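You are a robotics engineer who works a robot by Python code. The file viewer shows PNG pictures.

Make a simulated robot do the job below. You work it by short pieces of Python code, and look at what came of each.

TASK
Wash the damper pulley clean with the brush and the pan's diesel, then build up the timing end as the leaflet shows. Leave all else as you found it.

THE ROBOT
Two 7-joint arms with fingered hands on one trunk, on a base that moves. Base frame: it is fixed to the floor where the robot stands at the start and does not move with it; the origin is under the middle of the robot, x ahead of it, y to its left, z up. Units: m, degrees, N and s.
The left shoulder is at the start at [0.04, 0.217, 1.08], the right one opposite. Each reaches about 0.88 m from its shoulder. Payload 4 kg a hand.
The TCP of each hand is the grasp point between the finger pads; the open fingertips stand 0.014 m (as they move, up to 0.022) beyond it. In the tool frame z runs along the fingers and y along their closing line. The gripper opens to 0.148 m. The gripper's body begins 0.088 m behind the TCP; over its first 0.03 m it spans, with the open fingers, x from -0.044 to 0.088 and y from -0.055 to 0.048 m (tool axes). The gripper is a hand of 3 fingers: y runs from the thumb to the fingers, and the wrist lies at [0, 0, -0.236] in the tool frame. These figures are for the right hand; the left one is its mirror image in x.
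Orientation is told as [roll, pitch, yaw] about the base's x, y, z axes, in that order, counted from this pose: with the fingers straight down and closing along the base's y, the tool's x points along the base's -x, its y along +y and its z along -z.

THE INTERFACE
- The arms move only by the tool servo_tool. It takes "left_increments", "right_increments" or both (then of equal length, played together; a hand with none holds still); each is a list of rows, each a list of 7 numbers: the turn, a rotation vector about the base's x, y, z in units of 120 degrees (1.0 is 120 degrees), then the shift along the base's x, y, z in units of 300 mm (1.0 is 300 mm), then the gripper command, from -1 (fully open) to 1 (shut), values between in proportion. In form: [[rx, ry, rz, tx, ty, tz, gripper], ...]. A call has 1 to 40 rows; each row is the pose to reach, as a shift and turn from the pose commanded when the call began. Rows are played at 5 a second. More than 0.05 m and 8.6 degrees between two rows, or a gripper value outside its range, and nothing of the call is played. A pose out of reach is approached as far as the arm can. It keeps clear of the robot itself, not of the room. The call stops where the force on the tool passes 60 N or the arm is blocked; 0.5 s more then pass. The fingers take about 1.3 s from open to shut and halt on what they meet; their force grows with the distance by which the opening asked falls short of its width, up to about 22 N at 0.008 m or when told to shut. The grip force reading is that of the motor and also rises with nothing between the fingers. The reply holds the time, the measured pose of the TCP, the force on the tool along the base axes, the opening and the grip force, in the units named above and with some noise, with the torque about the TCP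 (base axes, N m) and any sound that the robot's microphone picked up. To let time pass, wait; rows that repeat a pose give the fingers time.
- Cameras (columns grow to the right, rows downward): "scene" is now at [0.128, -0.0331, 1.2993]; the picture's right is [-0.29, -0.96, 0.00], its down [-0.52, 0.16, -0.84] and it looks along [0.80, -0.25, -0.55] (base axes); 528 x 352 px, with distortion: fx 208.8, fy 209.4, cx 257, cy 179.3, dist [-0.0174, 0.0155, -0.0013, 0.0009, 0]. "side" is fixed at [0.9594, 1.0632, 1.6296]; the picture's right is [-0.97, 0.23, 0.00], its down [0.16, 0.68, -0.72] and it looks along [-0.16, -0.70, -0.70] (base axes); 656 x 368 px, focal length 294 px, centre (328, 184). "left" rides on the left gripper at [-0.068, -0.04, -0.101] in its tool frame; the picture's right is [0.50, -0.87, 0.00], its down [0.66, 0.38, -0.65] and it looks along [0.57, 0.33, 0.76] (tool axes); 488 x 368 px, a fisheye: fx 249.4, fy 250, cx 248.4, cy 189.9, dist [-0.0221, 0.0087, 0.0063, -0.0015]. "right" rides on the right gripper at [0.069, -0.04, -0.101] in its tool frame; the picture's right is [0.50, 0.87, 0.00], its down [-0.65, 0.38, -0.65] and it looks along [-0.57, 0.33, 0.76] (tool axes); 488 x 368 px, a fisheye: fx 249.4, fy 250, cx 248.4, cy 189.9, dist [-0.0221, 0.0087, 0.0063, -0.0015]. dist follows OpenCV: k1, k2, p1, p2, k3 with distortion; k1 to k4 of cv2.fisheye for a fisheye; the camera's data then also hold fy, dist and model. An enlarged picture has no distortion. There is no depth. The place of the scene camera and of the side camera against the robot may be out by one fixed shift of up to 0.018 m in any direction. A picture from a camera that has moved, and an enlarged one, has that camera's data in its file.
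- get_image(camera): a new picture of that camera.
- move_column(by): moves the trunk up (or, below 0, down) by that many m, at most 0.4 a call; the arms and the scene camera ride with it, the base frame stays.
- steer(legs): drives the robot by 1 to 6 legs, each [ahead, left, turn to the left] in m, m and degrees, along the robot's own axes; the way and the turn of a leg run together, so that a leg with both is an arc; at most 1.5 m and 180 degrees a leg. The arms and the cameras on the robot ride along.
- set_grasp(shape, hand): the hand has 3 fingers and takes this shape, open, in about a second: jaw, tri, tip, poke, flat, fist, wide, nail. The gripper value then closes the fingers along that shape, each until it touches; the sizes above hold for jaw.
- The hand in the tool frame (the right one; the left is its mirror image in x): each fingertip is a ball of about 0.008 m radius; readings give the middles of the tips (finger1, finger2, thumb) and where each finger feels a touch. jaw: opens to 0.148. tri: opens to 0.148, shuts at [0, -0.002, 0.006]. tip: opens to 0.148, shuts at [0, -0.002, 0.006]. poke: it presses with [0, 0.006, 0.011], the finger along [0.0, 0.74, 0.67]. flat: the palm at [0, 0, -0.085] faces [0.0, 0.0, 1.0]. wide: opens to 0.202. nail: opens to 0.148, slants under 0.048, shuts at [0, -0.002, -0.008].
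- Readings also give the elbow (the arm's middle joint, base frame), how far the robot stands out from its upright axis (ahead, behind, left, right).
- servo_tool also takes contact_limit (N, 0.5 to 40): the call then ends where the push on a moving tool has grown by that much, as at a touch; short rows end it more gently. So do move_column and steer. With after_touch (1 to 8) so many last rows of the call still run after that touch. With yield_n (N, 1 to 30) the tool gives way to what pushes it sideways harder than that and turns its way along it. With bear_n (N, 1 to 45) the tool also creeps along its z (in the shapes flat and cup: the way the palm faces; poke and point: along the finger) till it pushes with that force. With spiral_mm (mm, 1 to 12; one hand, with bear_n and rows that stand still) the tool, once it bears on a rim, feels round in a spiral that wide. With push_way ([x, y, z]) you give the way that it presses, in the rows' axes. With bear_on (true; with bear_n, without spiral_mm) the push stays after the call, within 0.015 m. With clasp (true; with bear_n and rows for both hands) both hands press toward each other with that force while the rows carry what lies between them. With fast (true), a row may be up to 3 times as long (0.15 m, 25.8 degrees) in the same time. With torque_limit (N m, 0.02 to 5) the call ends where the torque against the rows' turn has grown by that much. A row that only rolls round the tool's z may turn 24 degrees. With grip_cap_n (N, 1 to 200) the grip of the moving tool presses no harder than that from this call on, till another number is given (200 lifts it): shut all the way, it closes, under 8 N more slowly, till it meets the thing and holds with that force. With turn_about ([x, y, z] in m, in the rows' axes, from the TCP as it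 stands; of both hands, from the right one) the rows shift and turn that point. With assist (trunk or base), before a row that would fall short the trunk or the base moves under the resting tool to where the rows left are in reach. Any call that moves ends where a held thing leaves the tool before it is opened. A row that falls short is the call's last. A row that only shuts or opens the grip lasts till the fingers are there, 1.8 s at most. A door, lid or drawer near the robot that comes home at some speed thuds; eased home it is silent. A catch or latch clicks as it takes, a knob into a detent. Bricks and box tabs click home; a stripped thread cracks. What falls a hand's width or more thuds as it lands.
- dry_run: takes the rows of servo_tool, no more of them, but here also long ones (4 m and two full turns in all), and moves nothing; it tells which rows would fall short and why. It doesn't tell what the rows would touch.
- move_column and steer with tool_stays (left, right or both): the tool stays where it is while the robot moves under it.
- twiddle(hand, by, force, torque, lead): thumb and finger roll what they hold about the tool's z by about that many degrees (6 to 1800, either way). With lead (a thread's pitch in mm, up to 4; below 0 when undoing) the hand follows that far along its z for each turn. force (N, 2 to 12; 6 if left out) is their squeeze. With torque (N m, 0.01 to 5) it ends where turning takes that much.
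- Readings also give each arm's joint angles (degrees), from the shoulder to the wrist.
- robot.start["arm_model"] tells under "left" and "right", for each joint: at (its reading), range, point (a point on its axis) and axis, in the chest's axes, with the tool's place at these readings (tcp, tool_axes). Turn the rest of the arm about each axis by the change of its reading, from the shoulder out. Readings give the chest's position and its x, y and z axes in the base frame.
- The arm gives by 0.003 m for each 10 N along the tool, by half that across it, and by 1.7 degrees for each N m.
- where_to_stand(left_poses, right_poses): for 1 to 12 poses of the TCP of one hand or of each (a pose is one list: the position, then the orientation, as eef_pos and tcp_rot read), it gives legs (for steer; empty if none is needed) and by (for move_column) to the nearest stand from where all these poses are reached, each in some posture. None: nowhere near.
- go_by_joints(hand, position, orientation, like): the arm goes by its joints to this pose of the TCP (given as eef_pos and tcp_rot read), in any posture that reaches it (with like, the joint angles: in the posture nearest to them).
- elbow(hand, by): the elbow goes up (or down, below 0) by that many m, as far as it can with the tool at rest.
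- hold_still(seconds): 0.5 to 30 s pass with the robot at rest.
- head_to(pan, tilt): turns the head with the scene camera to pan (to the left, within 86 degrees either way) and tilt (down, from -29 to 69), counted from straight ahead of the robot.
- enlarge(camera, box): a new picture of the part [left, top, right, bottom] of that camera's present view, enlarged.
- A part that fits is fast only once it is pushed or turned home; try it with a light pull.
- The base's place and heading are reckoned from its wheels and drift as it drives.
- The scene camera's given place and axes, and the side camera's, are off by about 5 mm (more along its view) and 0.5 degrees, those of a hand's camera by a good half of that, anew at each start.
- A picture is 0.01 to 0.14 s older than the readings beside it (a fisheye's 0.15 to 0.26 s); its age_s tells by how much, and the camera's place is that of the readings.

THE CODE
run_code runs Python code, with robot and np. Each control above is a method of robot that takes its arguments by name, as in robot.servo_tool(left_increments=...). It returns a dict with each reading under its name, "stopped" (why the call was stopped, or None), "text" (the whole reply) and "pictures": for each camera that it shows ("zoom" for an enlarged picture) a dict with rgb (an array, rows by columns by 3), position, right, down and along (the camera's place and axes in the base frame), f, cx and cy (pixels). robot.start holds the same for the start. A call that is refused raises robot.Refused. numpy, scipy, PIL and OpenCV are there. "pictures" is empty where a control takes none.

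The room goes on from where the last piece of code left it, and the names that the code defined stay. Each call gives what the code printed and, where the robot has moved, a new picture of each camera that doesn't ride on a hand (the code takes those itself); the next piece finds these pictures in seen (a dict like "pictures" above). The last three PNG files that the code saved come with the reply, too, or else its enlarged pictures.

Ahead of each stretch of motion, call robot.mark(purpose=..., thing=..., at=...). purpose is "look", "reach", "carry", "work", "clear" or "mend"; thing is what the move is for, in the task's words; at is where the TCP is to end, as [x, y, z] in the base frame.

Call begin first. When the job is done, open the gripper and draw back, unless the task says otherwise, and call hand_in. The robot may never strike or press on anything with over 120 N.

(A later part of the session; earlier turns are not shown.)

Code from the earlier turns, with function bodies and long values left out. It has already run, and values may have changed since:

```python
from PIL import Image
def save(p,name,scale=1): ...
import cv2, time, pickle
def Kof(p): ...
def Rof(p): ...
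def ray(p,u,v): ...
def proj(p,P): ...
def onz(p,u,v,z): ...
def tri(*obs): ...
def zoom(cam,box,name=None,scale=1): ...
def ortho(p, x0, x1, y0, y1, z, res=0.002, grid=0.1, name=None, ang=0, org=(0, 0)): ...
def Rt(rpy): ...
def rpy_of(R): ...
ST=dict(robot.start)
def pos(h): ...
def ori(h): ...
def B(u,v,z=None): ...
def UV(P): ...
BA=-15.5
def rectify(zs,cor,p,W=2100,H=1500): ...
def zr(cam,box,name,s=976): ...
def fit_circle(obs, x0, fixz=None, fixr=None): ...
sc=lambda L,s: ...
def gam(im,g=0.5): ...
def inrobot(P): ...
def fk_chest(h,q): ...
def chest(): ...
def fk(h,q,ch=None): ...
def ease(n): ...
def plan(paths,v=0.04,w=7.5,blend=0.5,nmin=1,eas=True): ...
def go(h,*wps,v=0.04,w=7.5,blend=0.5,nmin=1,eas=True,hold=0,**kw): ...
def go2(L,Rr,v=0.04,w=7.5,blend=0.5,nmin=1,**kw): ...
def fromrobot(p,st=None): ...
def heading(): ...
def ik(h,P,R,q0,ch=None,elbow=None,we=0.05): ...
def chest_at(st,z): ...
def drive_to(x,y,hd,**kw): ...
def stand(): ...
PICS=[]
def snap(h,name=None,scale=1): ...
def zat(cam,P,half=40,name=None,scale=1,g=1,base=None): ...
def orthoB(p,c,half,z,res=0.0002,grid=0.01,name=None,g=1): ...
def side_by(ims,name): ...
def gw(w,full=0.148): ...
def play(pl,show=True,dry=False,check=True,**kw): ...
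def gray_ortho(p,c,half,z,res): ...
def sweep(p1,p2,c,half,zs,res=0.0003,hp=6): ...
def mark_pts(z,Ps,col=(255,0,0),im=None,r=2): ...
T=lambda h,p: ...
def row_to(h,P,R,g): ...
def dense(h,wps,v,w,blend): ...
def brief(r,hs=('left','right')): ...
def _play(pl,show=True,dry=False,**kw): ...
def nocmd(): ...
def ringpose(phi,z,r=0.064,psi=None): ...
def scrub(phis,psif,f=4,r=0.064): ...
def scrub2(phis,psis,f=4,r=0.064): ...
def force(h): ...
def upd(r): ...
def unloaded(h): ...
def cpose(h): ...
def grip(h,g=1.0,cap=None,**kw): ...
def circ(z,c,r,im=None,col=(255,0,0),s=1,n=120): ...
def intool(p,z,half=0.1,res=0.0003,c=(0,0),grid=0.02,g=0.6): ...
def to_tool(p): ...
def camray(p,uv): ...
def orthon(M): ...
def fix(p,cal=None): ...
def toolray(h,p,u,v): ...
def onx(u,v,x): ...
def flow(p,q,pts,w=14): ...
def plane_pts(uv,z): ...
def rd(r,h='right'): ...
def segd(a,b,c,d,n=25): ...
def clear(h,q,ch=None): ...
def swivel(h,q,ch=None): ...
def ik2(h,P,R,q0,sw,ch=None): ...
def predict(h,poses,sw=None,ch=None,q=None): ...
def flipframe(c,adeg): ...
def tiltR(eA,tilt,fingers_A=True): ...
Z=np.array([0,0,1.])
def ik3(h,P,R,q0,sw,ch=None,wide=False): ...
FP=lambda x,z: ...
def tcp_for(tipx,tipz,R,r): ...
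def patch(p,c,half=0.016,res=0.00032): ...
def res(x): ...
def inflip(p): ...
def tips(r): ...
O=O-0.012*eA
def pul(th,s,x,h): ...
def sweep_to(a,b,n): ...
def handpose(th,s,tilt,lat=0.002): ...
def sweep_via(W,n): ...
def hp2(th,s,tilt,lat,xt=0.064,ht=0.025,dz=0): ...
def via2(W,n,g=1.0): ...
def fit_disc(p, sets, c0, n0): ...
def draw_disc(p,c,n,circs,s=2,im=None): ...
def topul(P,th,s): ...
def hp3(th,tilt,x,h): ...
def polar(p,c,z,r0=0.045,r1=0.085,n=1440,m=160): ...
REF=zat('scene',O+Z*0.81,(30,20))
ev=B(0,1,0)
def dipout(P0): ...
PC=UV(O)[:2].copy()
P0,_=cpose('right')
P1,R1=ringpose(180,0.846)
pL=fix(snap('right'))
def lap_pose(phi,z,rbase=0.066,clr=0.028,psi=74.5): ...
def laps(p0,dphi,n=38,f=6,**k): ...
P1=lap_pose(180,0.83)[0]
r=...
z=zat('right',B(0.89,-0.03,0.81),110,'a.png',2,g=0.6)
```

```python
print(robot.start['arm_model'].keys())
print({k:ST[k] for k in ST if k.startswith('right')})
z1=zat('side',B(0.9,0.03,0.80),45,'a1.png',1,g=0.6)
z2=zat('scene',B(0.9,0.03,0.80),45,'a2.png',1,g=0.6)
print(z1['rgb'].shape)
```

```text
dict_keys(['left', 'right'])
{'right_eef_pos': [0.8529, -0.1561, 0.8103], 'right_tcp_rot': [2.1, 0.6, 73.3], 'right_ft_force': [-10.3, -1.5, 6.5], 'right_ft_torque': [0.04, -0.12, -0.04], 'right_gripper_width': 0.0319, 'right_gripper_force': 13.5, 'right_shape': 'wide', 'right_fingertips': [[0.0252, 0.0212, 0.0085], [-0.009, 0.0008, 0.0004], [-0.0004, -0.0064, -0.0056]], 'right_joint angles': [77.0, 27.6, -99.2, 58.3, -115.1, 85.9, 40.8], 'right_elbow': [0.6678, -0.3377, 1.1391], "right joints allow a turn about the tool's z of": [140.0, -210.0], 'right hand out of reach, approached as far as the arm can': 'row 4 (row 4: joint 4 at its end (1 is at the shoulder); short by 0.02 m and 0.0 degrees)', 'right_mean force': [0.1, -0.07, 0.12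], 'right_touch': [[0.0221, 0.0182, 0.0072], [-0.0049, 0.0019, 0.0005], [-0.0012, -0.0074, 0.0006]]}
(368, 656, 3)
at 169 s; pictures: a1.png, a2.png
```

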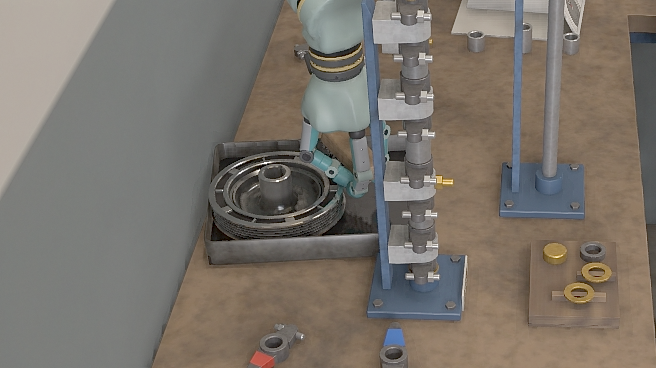

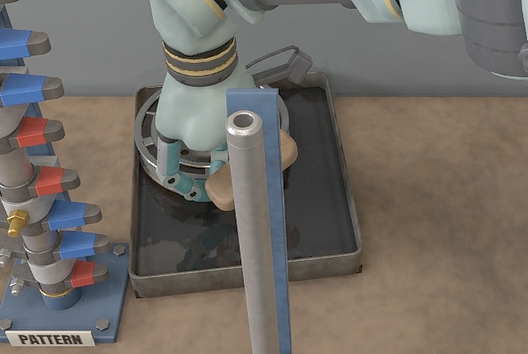

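```python
a=orthoB(z2,(0.9,0.02),0.17,0.805,res=0.0005,grid=0.02,g=0.6)
b=orthoB(z1,(0.9,0.02),0.17,0.805,res=0.0005,grid=0.02,g=0.6)
side_by([a,b],'a1.png')
z3=zat('side',B(0.87,0.06,0.83),18,'a2.png',1.3,g=0.6)
z4=zat('scene',B(0.87,0.06,0.83),20,'a3.png',1.5,g=0.6)
```

```text
at 169 s; pictures: a1.png, a2.png, a3.png
```

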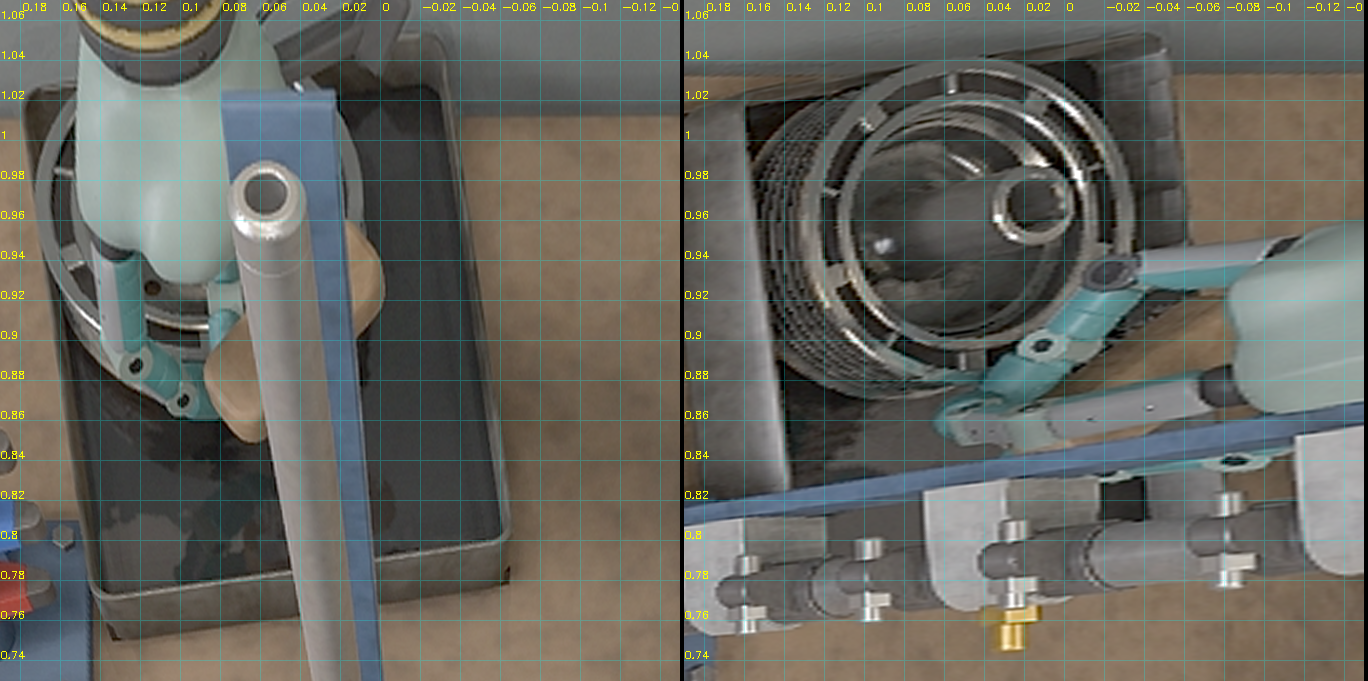

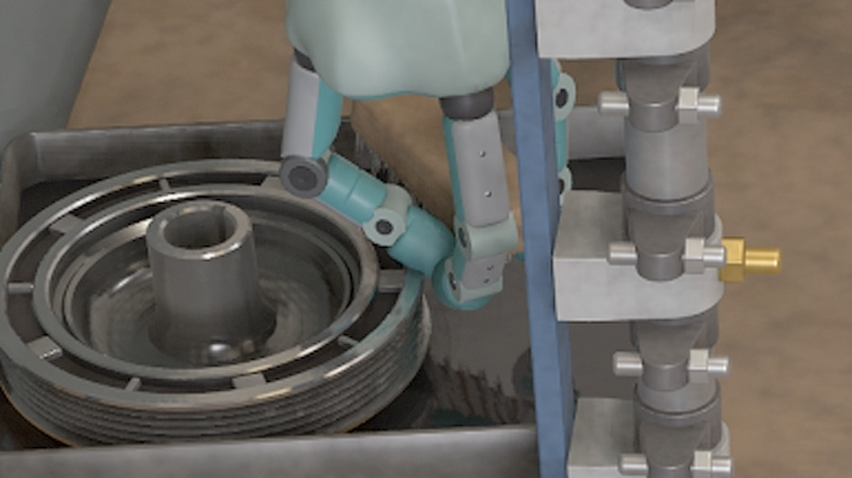

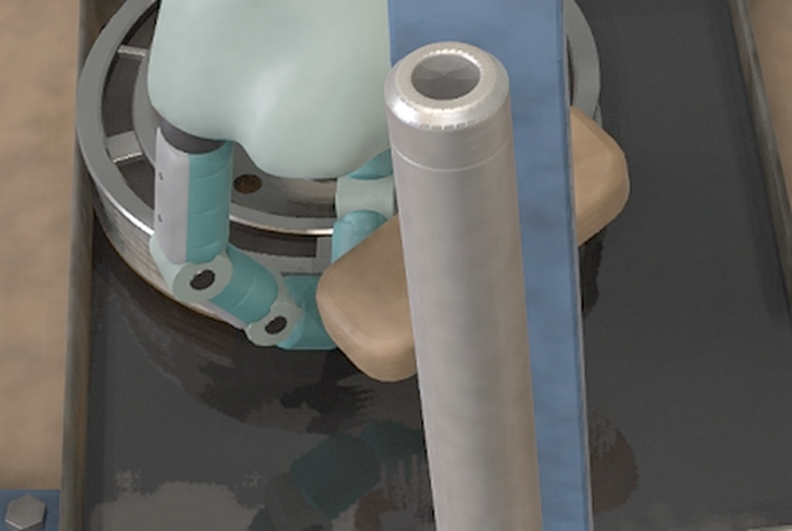

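```python
import os
print(type(REF), REF.keys() if isinstance(REF,dict) else '')
save(gam(REF['rgb'],0.6),'a1.png',2)
pr=snap('right'); save(gam(pr['rgb'],0.6),'a2.png',2)
print(len(PICS)); print(sorted(os.listdir('.'))[:100])
st=robot.start['pictures']; print(st.keys())
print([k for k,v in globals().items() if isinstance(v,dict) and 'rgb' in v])
```

```text
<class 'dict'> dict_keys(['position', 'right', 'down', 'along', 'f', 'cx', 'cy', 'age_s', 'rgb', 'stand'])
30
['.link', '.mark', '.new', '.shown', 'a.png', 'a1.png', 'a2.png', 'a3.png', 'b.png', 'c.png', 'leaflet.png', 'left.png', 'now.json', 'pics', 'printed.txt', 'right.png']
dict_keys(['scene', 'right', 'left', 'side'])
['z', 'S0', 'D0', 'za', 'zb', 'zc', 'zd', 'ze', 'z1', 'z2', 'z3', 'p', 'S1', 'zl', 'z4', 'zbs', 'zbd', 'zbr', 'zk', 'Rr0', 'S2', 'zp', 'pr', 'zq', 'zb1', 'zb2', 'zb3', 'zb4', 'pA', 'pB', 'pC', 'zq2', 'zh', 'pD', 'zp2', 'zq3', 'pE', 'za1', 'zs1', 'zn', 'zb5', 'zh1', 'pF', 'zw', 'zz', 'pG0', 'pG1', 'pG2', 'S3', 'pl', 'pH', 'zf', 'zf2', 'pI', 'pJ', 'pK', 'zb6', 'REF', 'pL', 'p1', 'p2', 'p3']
at 169 s; pictures: a1.png, a2.png
```

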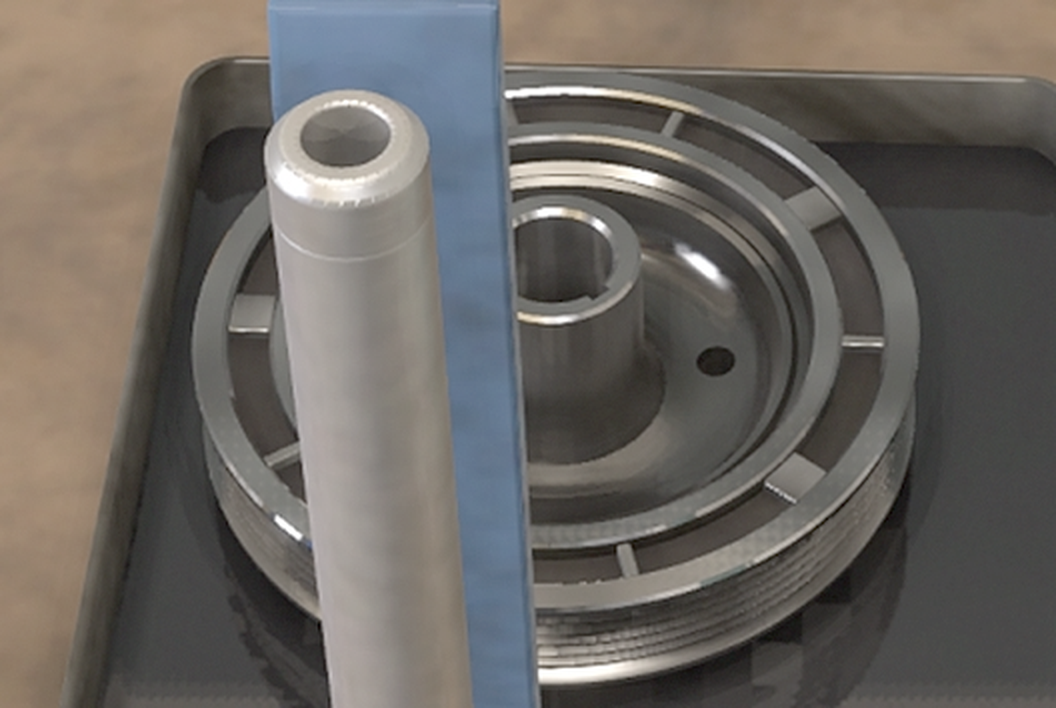

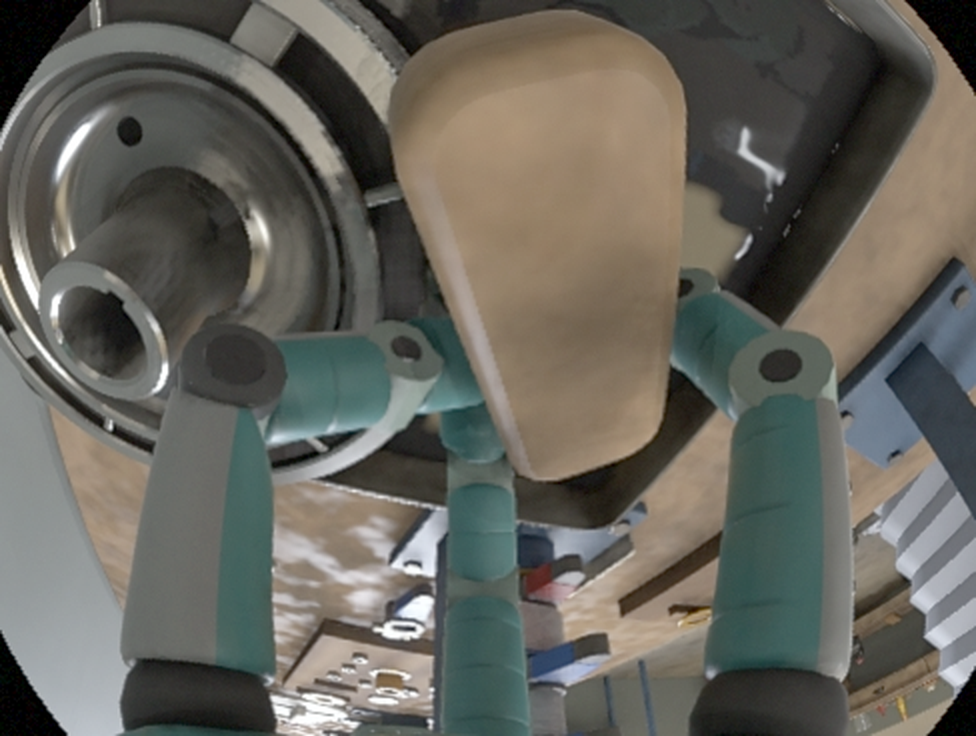

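```python
names=[k for k,v in globals().items() if isinstance(v,dict) and 'rgb' in v]
def sheet(ns,name,cols=5,w=320,h=240,g=0.7):
    rows=(len(ns)+cols-1)//cols
    S=np.zeros((rows*h,cols*w,3),np.uint8)
    for i,n in enumerate(ns):
        im=globals()[n]['rgb'] if isinstance(n,str) else n['rgb']
        s=min(w/im.shape[1],h/im.shape[0]); t=cv2.resize(gam(im,g),None,fx=s,fy=s,interpolation=cv2.INTER_AREA)
        t=np.ascontiguousarray(t); cv2.putText(t,n if isinstance(n,str) else str(i),(3,15),0,0.6,(255,255,0),2)
        S[(i//cols)*h:(i//cols)*h+t.shape[0],(i%cols)*w:(i%cols)*w+t.shape[1]]=t
    Image.fromarray(S).save(name)
sheet(names[:20],'a1.png'); sheet(names[20:40],'a2.png'); sheet(names[40:60],'a3.png')
print(os.listdir('pics')[:10], len(os.listdir('pics')))
```

```text
['011_zoom.png', '001_scene.png', '122_zoom.png', '366_zoom.png', '090_zoom.json', '277_zoom.json', '336_scene.png', '351_scene.json', '106_side.png', '178_side.png'] 552
at 169 s; pictures: a1.png, a2.png, a3.png
```

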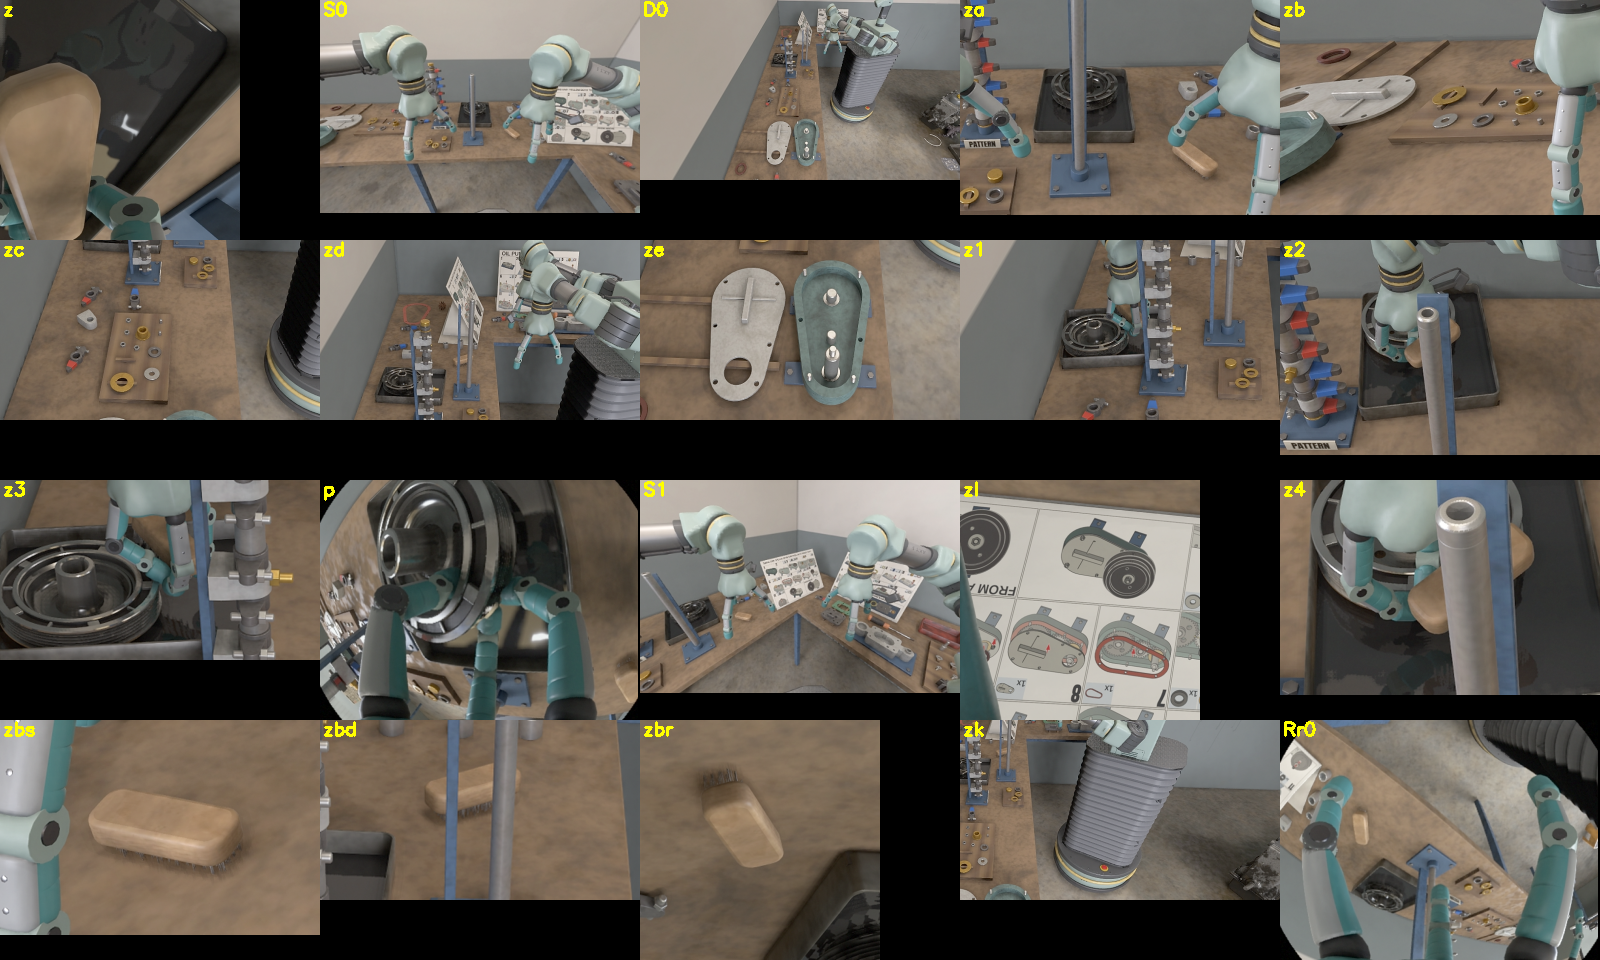

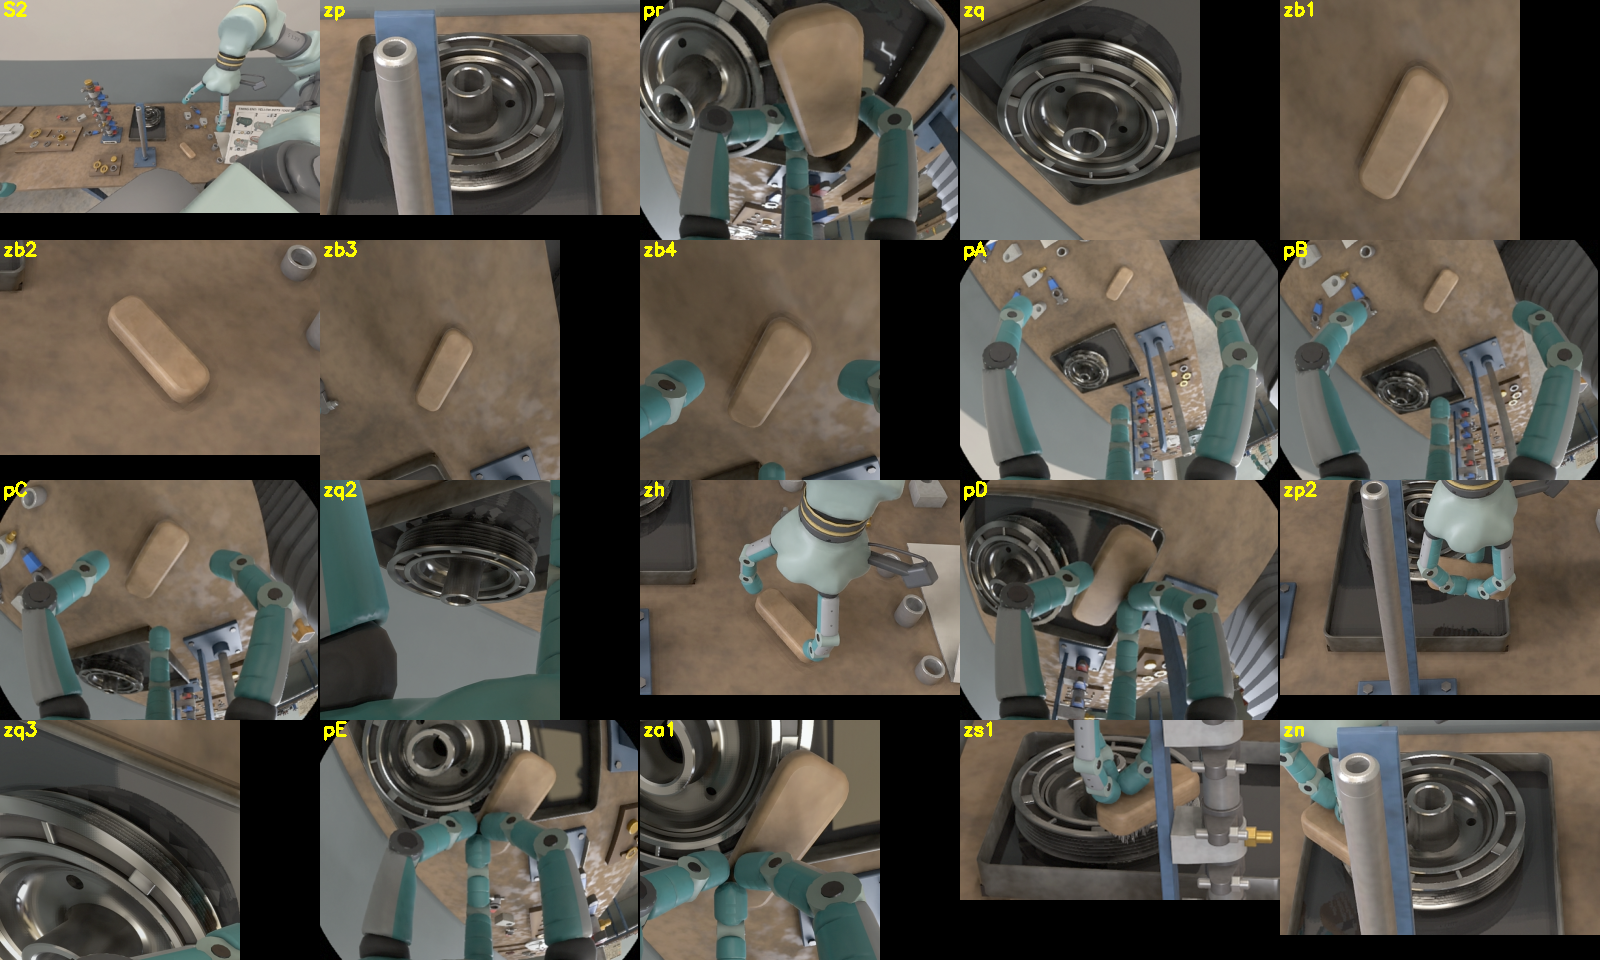

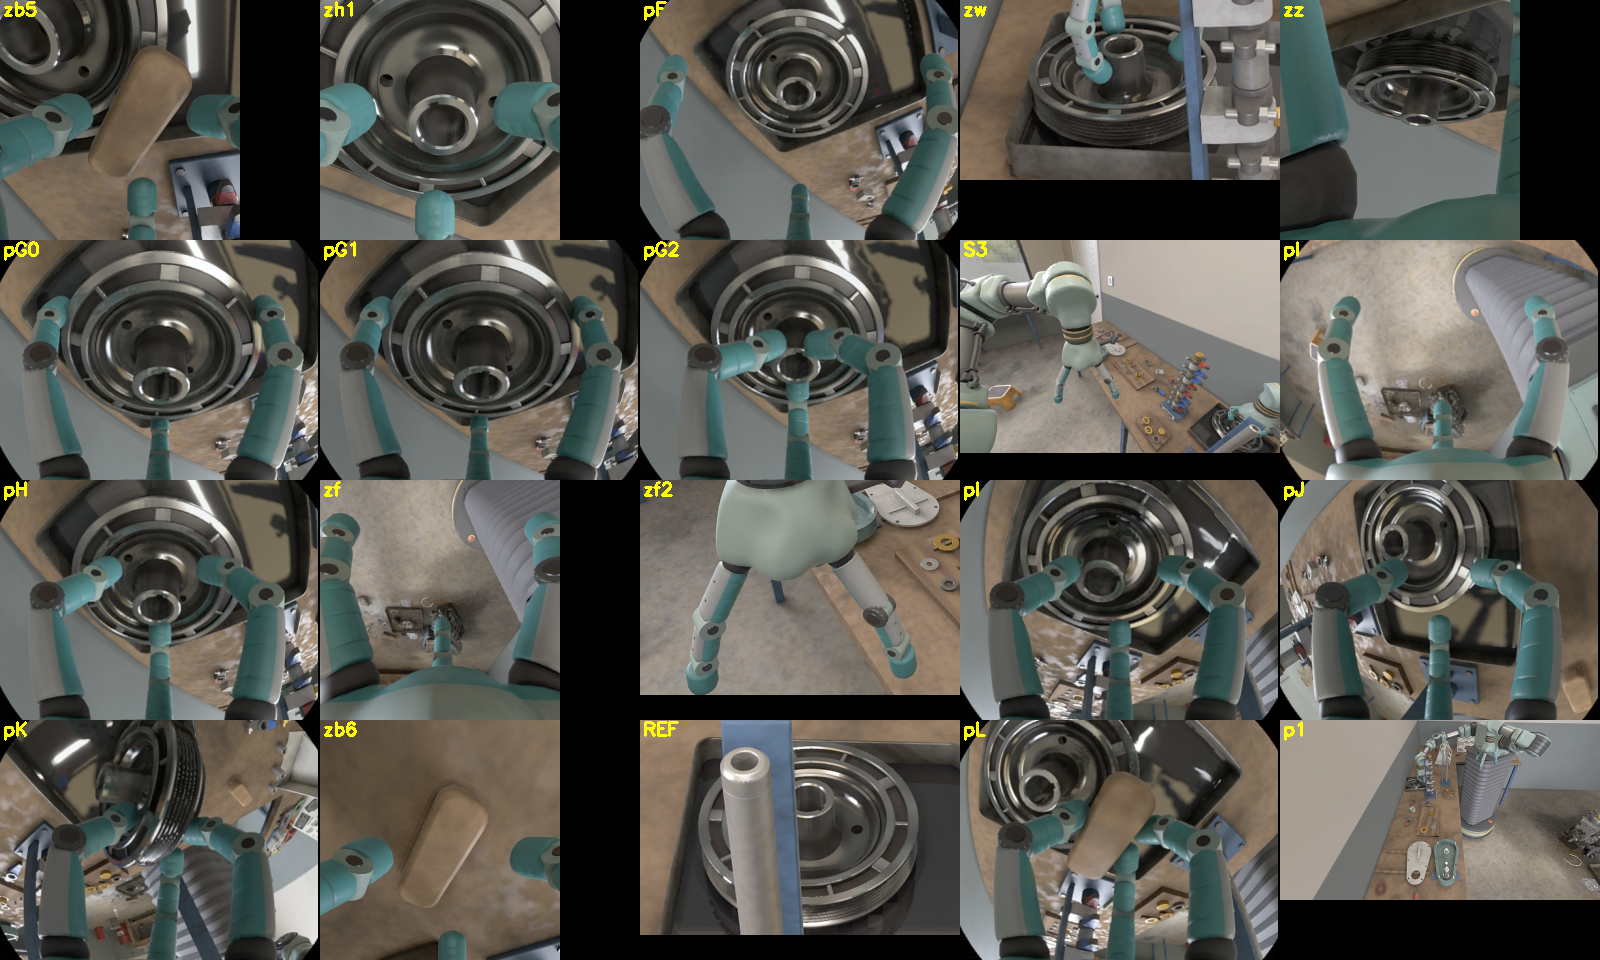

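View /workdir/runs/start0/leaflet.png

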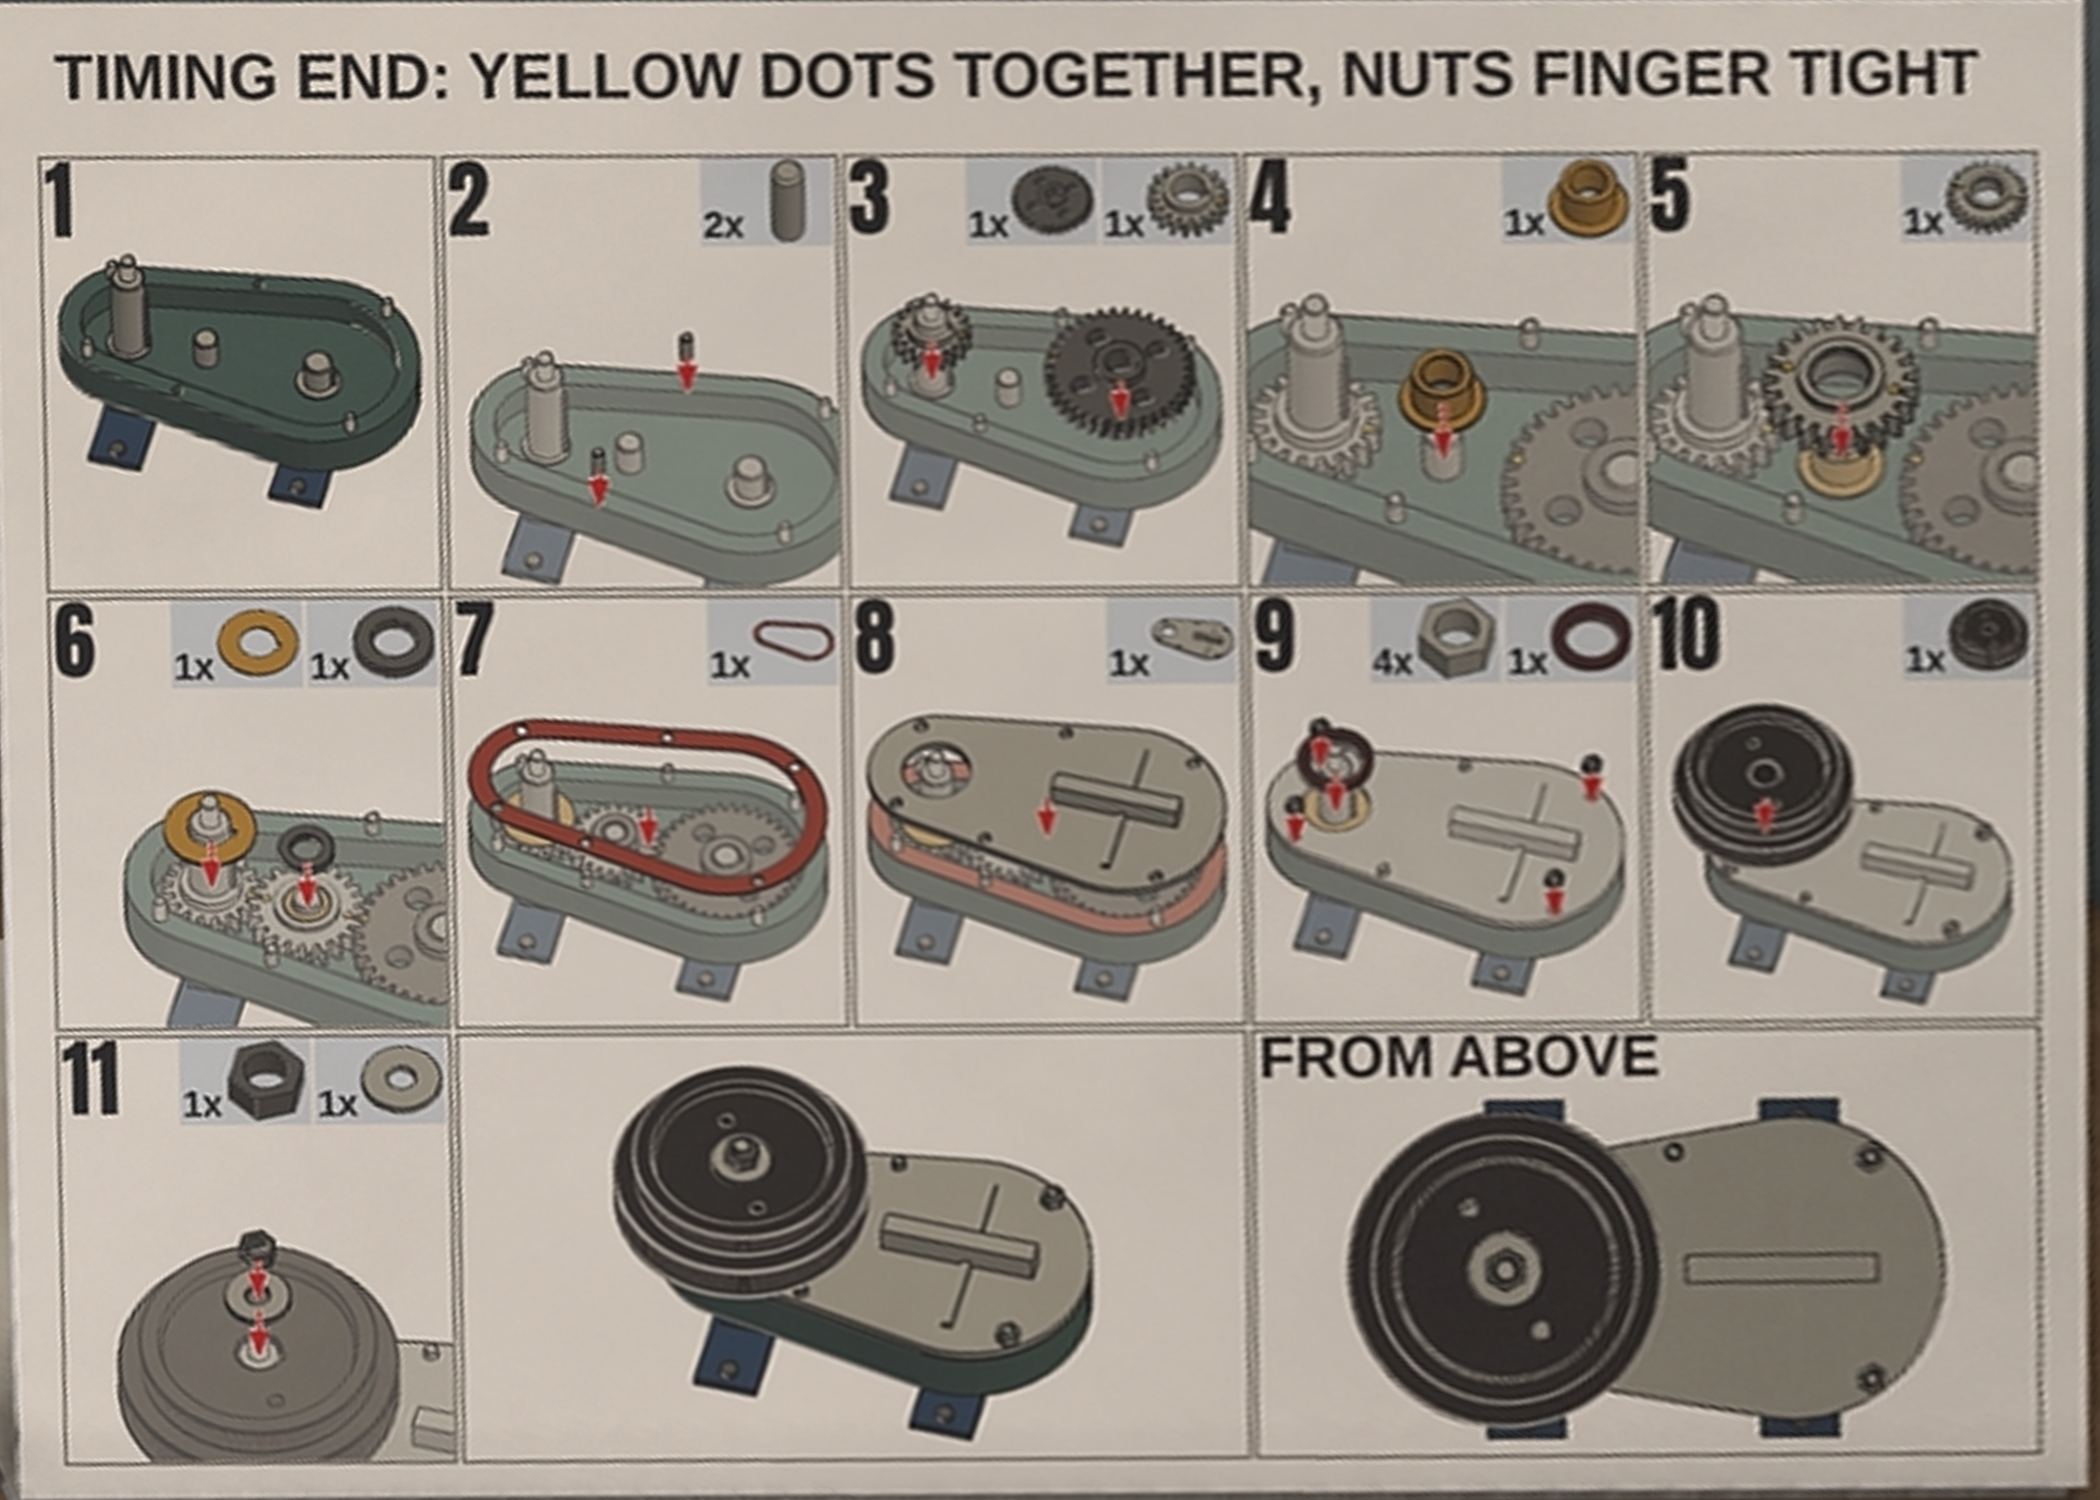

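```python
fs=sorted(f for f in os.listdir('pics') if f.endswith('_zoom.png'))
print(len(fs),fs[0],fs[-1])
def sheetf(fs,name,cols=8,w=200,h=150,g=0.7):
    rows=(len(fs)+cols-1)//cols
    S=np.zeros((rows*h,cols*w,3),np.uint8)
    for i,n in enumerate(fs):
        im=np.array(Image.open('pics/'+n).convert('RGB'))
        s=min(w/im.shape[1],h/im.shape[0]); t=np.ascontiguousarray(cv2.resize(gam(im,g),None,fx=s,fy=s,interpolation=cv2.INTER_AREA))
        cv2.putText(t,n[:3],(3,15),0,0.6,(255,255,0),2)
        S[(i//cols)*h:(i//cols)*h+t.shape[0],(i%cols)*w:(i%cols)*w+t.shape[1]]=t[:h,:w]
    Image.fromarray(S).save(name)
sheetf(fs[:56],'a1.png'); sheetf(fs[56:112],'a2.png'); sheetf(fs[112:],'a3.png')
```

```text
88 002_zoom.png 366_zoom.png
Traceback (most recent call last):
  File "code89", line 13, in <module>
    sheetf(fs[:56],'a1.png'); sheetf(fs[56:112],'a2.png'); sheetf(fs[112:],'a3.png')
                                                           ~~~~~~^^^^^^^^^^^^^^^^^^^
  File "code89", line 12, in sheetf
    Image.fromarray(S).save(name)
    ~~~~~~~~~~~~~~~~~~~~~~~^^^^^^
ValueError: cannot write empty image
at 169 s; pictures: a1.png, a2.png
```

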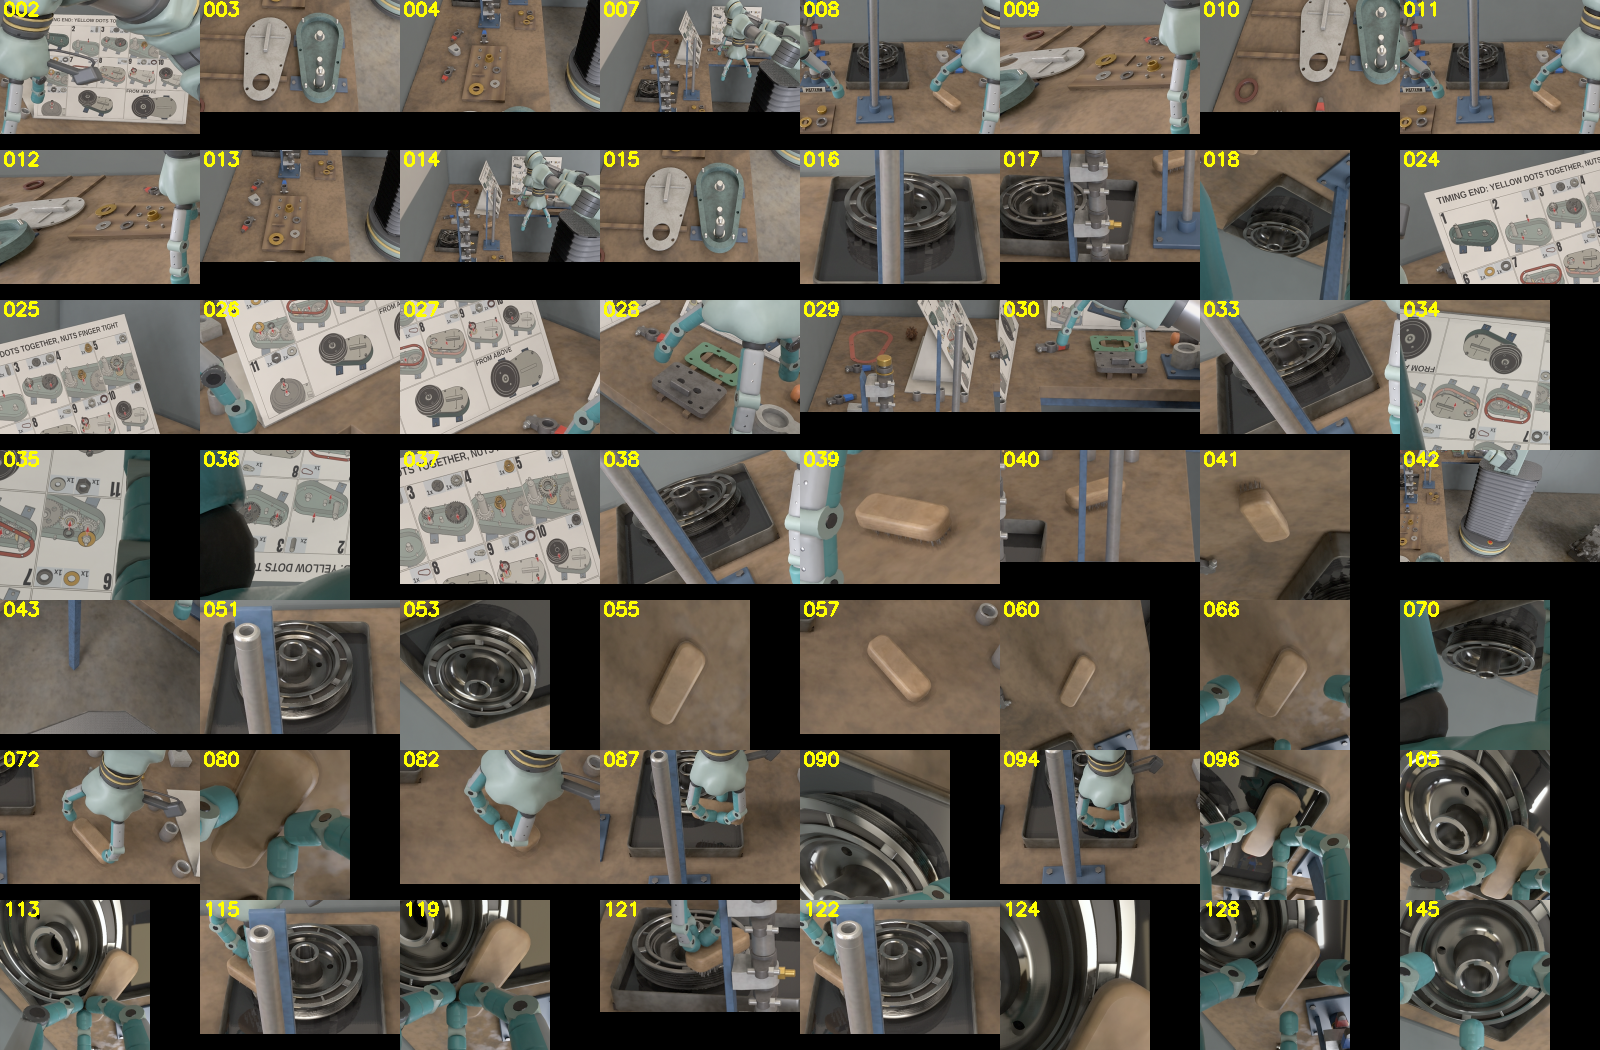

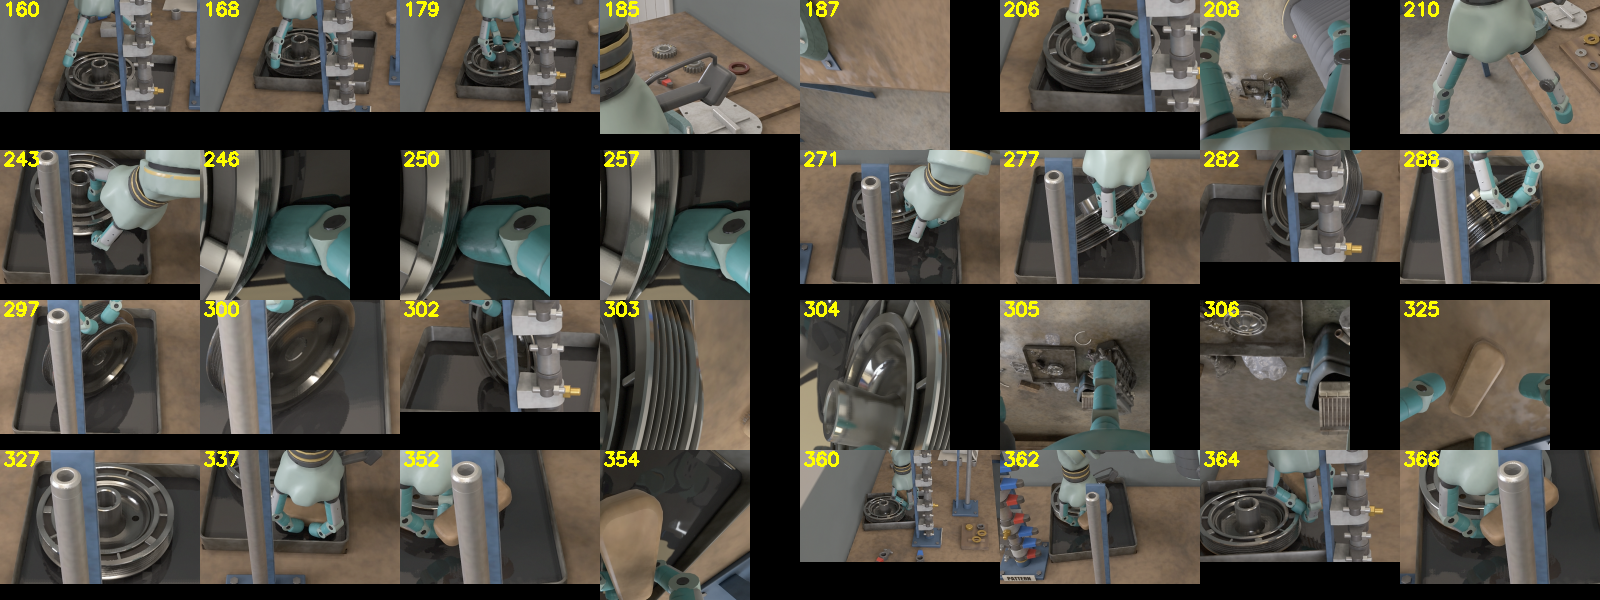

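```python
L=lambda n:np.array(Image.open('pics/%s_zoom.png'%n).convert('RGB'))
up=lambda im,s=1.5,g=0.55:cv2.resize(gam(im,g),None,fx=s,fy=s,interpolation=cv2.INTER_CUBIC)
side_by([up(L('297')),up(L('300'))],'a1.png')
side_by([up(L('303')),up(L('304')),up(L('306'))],'a2.png')
side_by([up(L('053')),up(L('090')),up(L('145'))],'a3.png')
```

```text
at 169 s; pictures: a1.png
```

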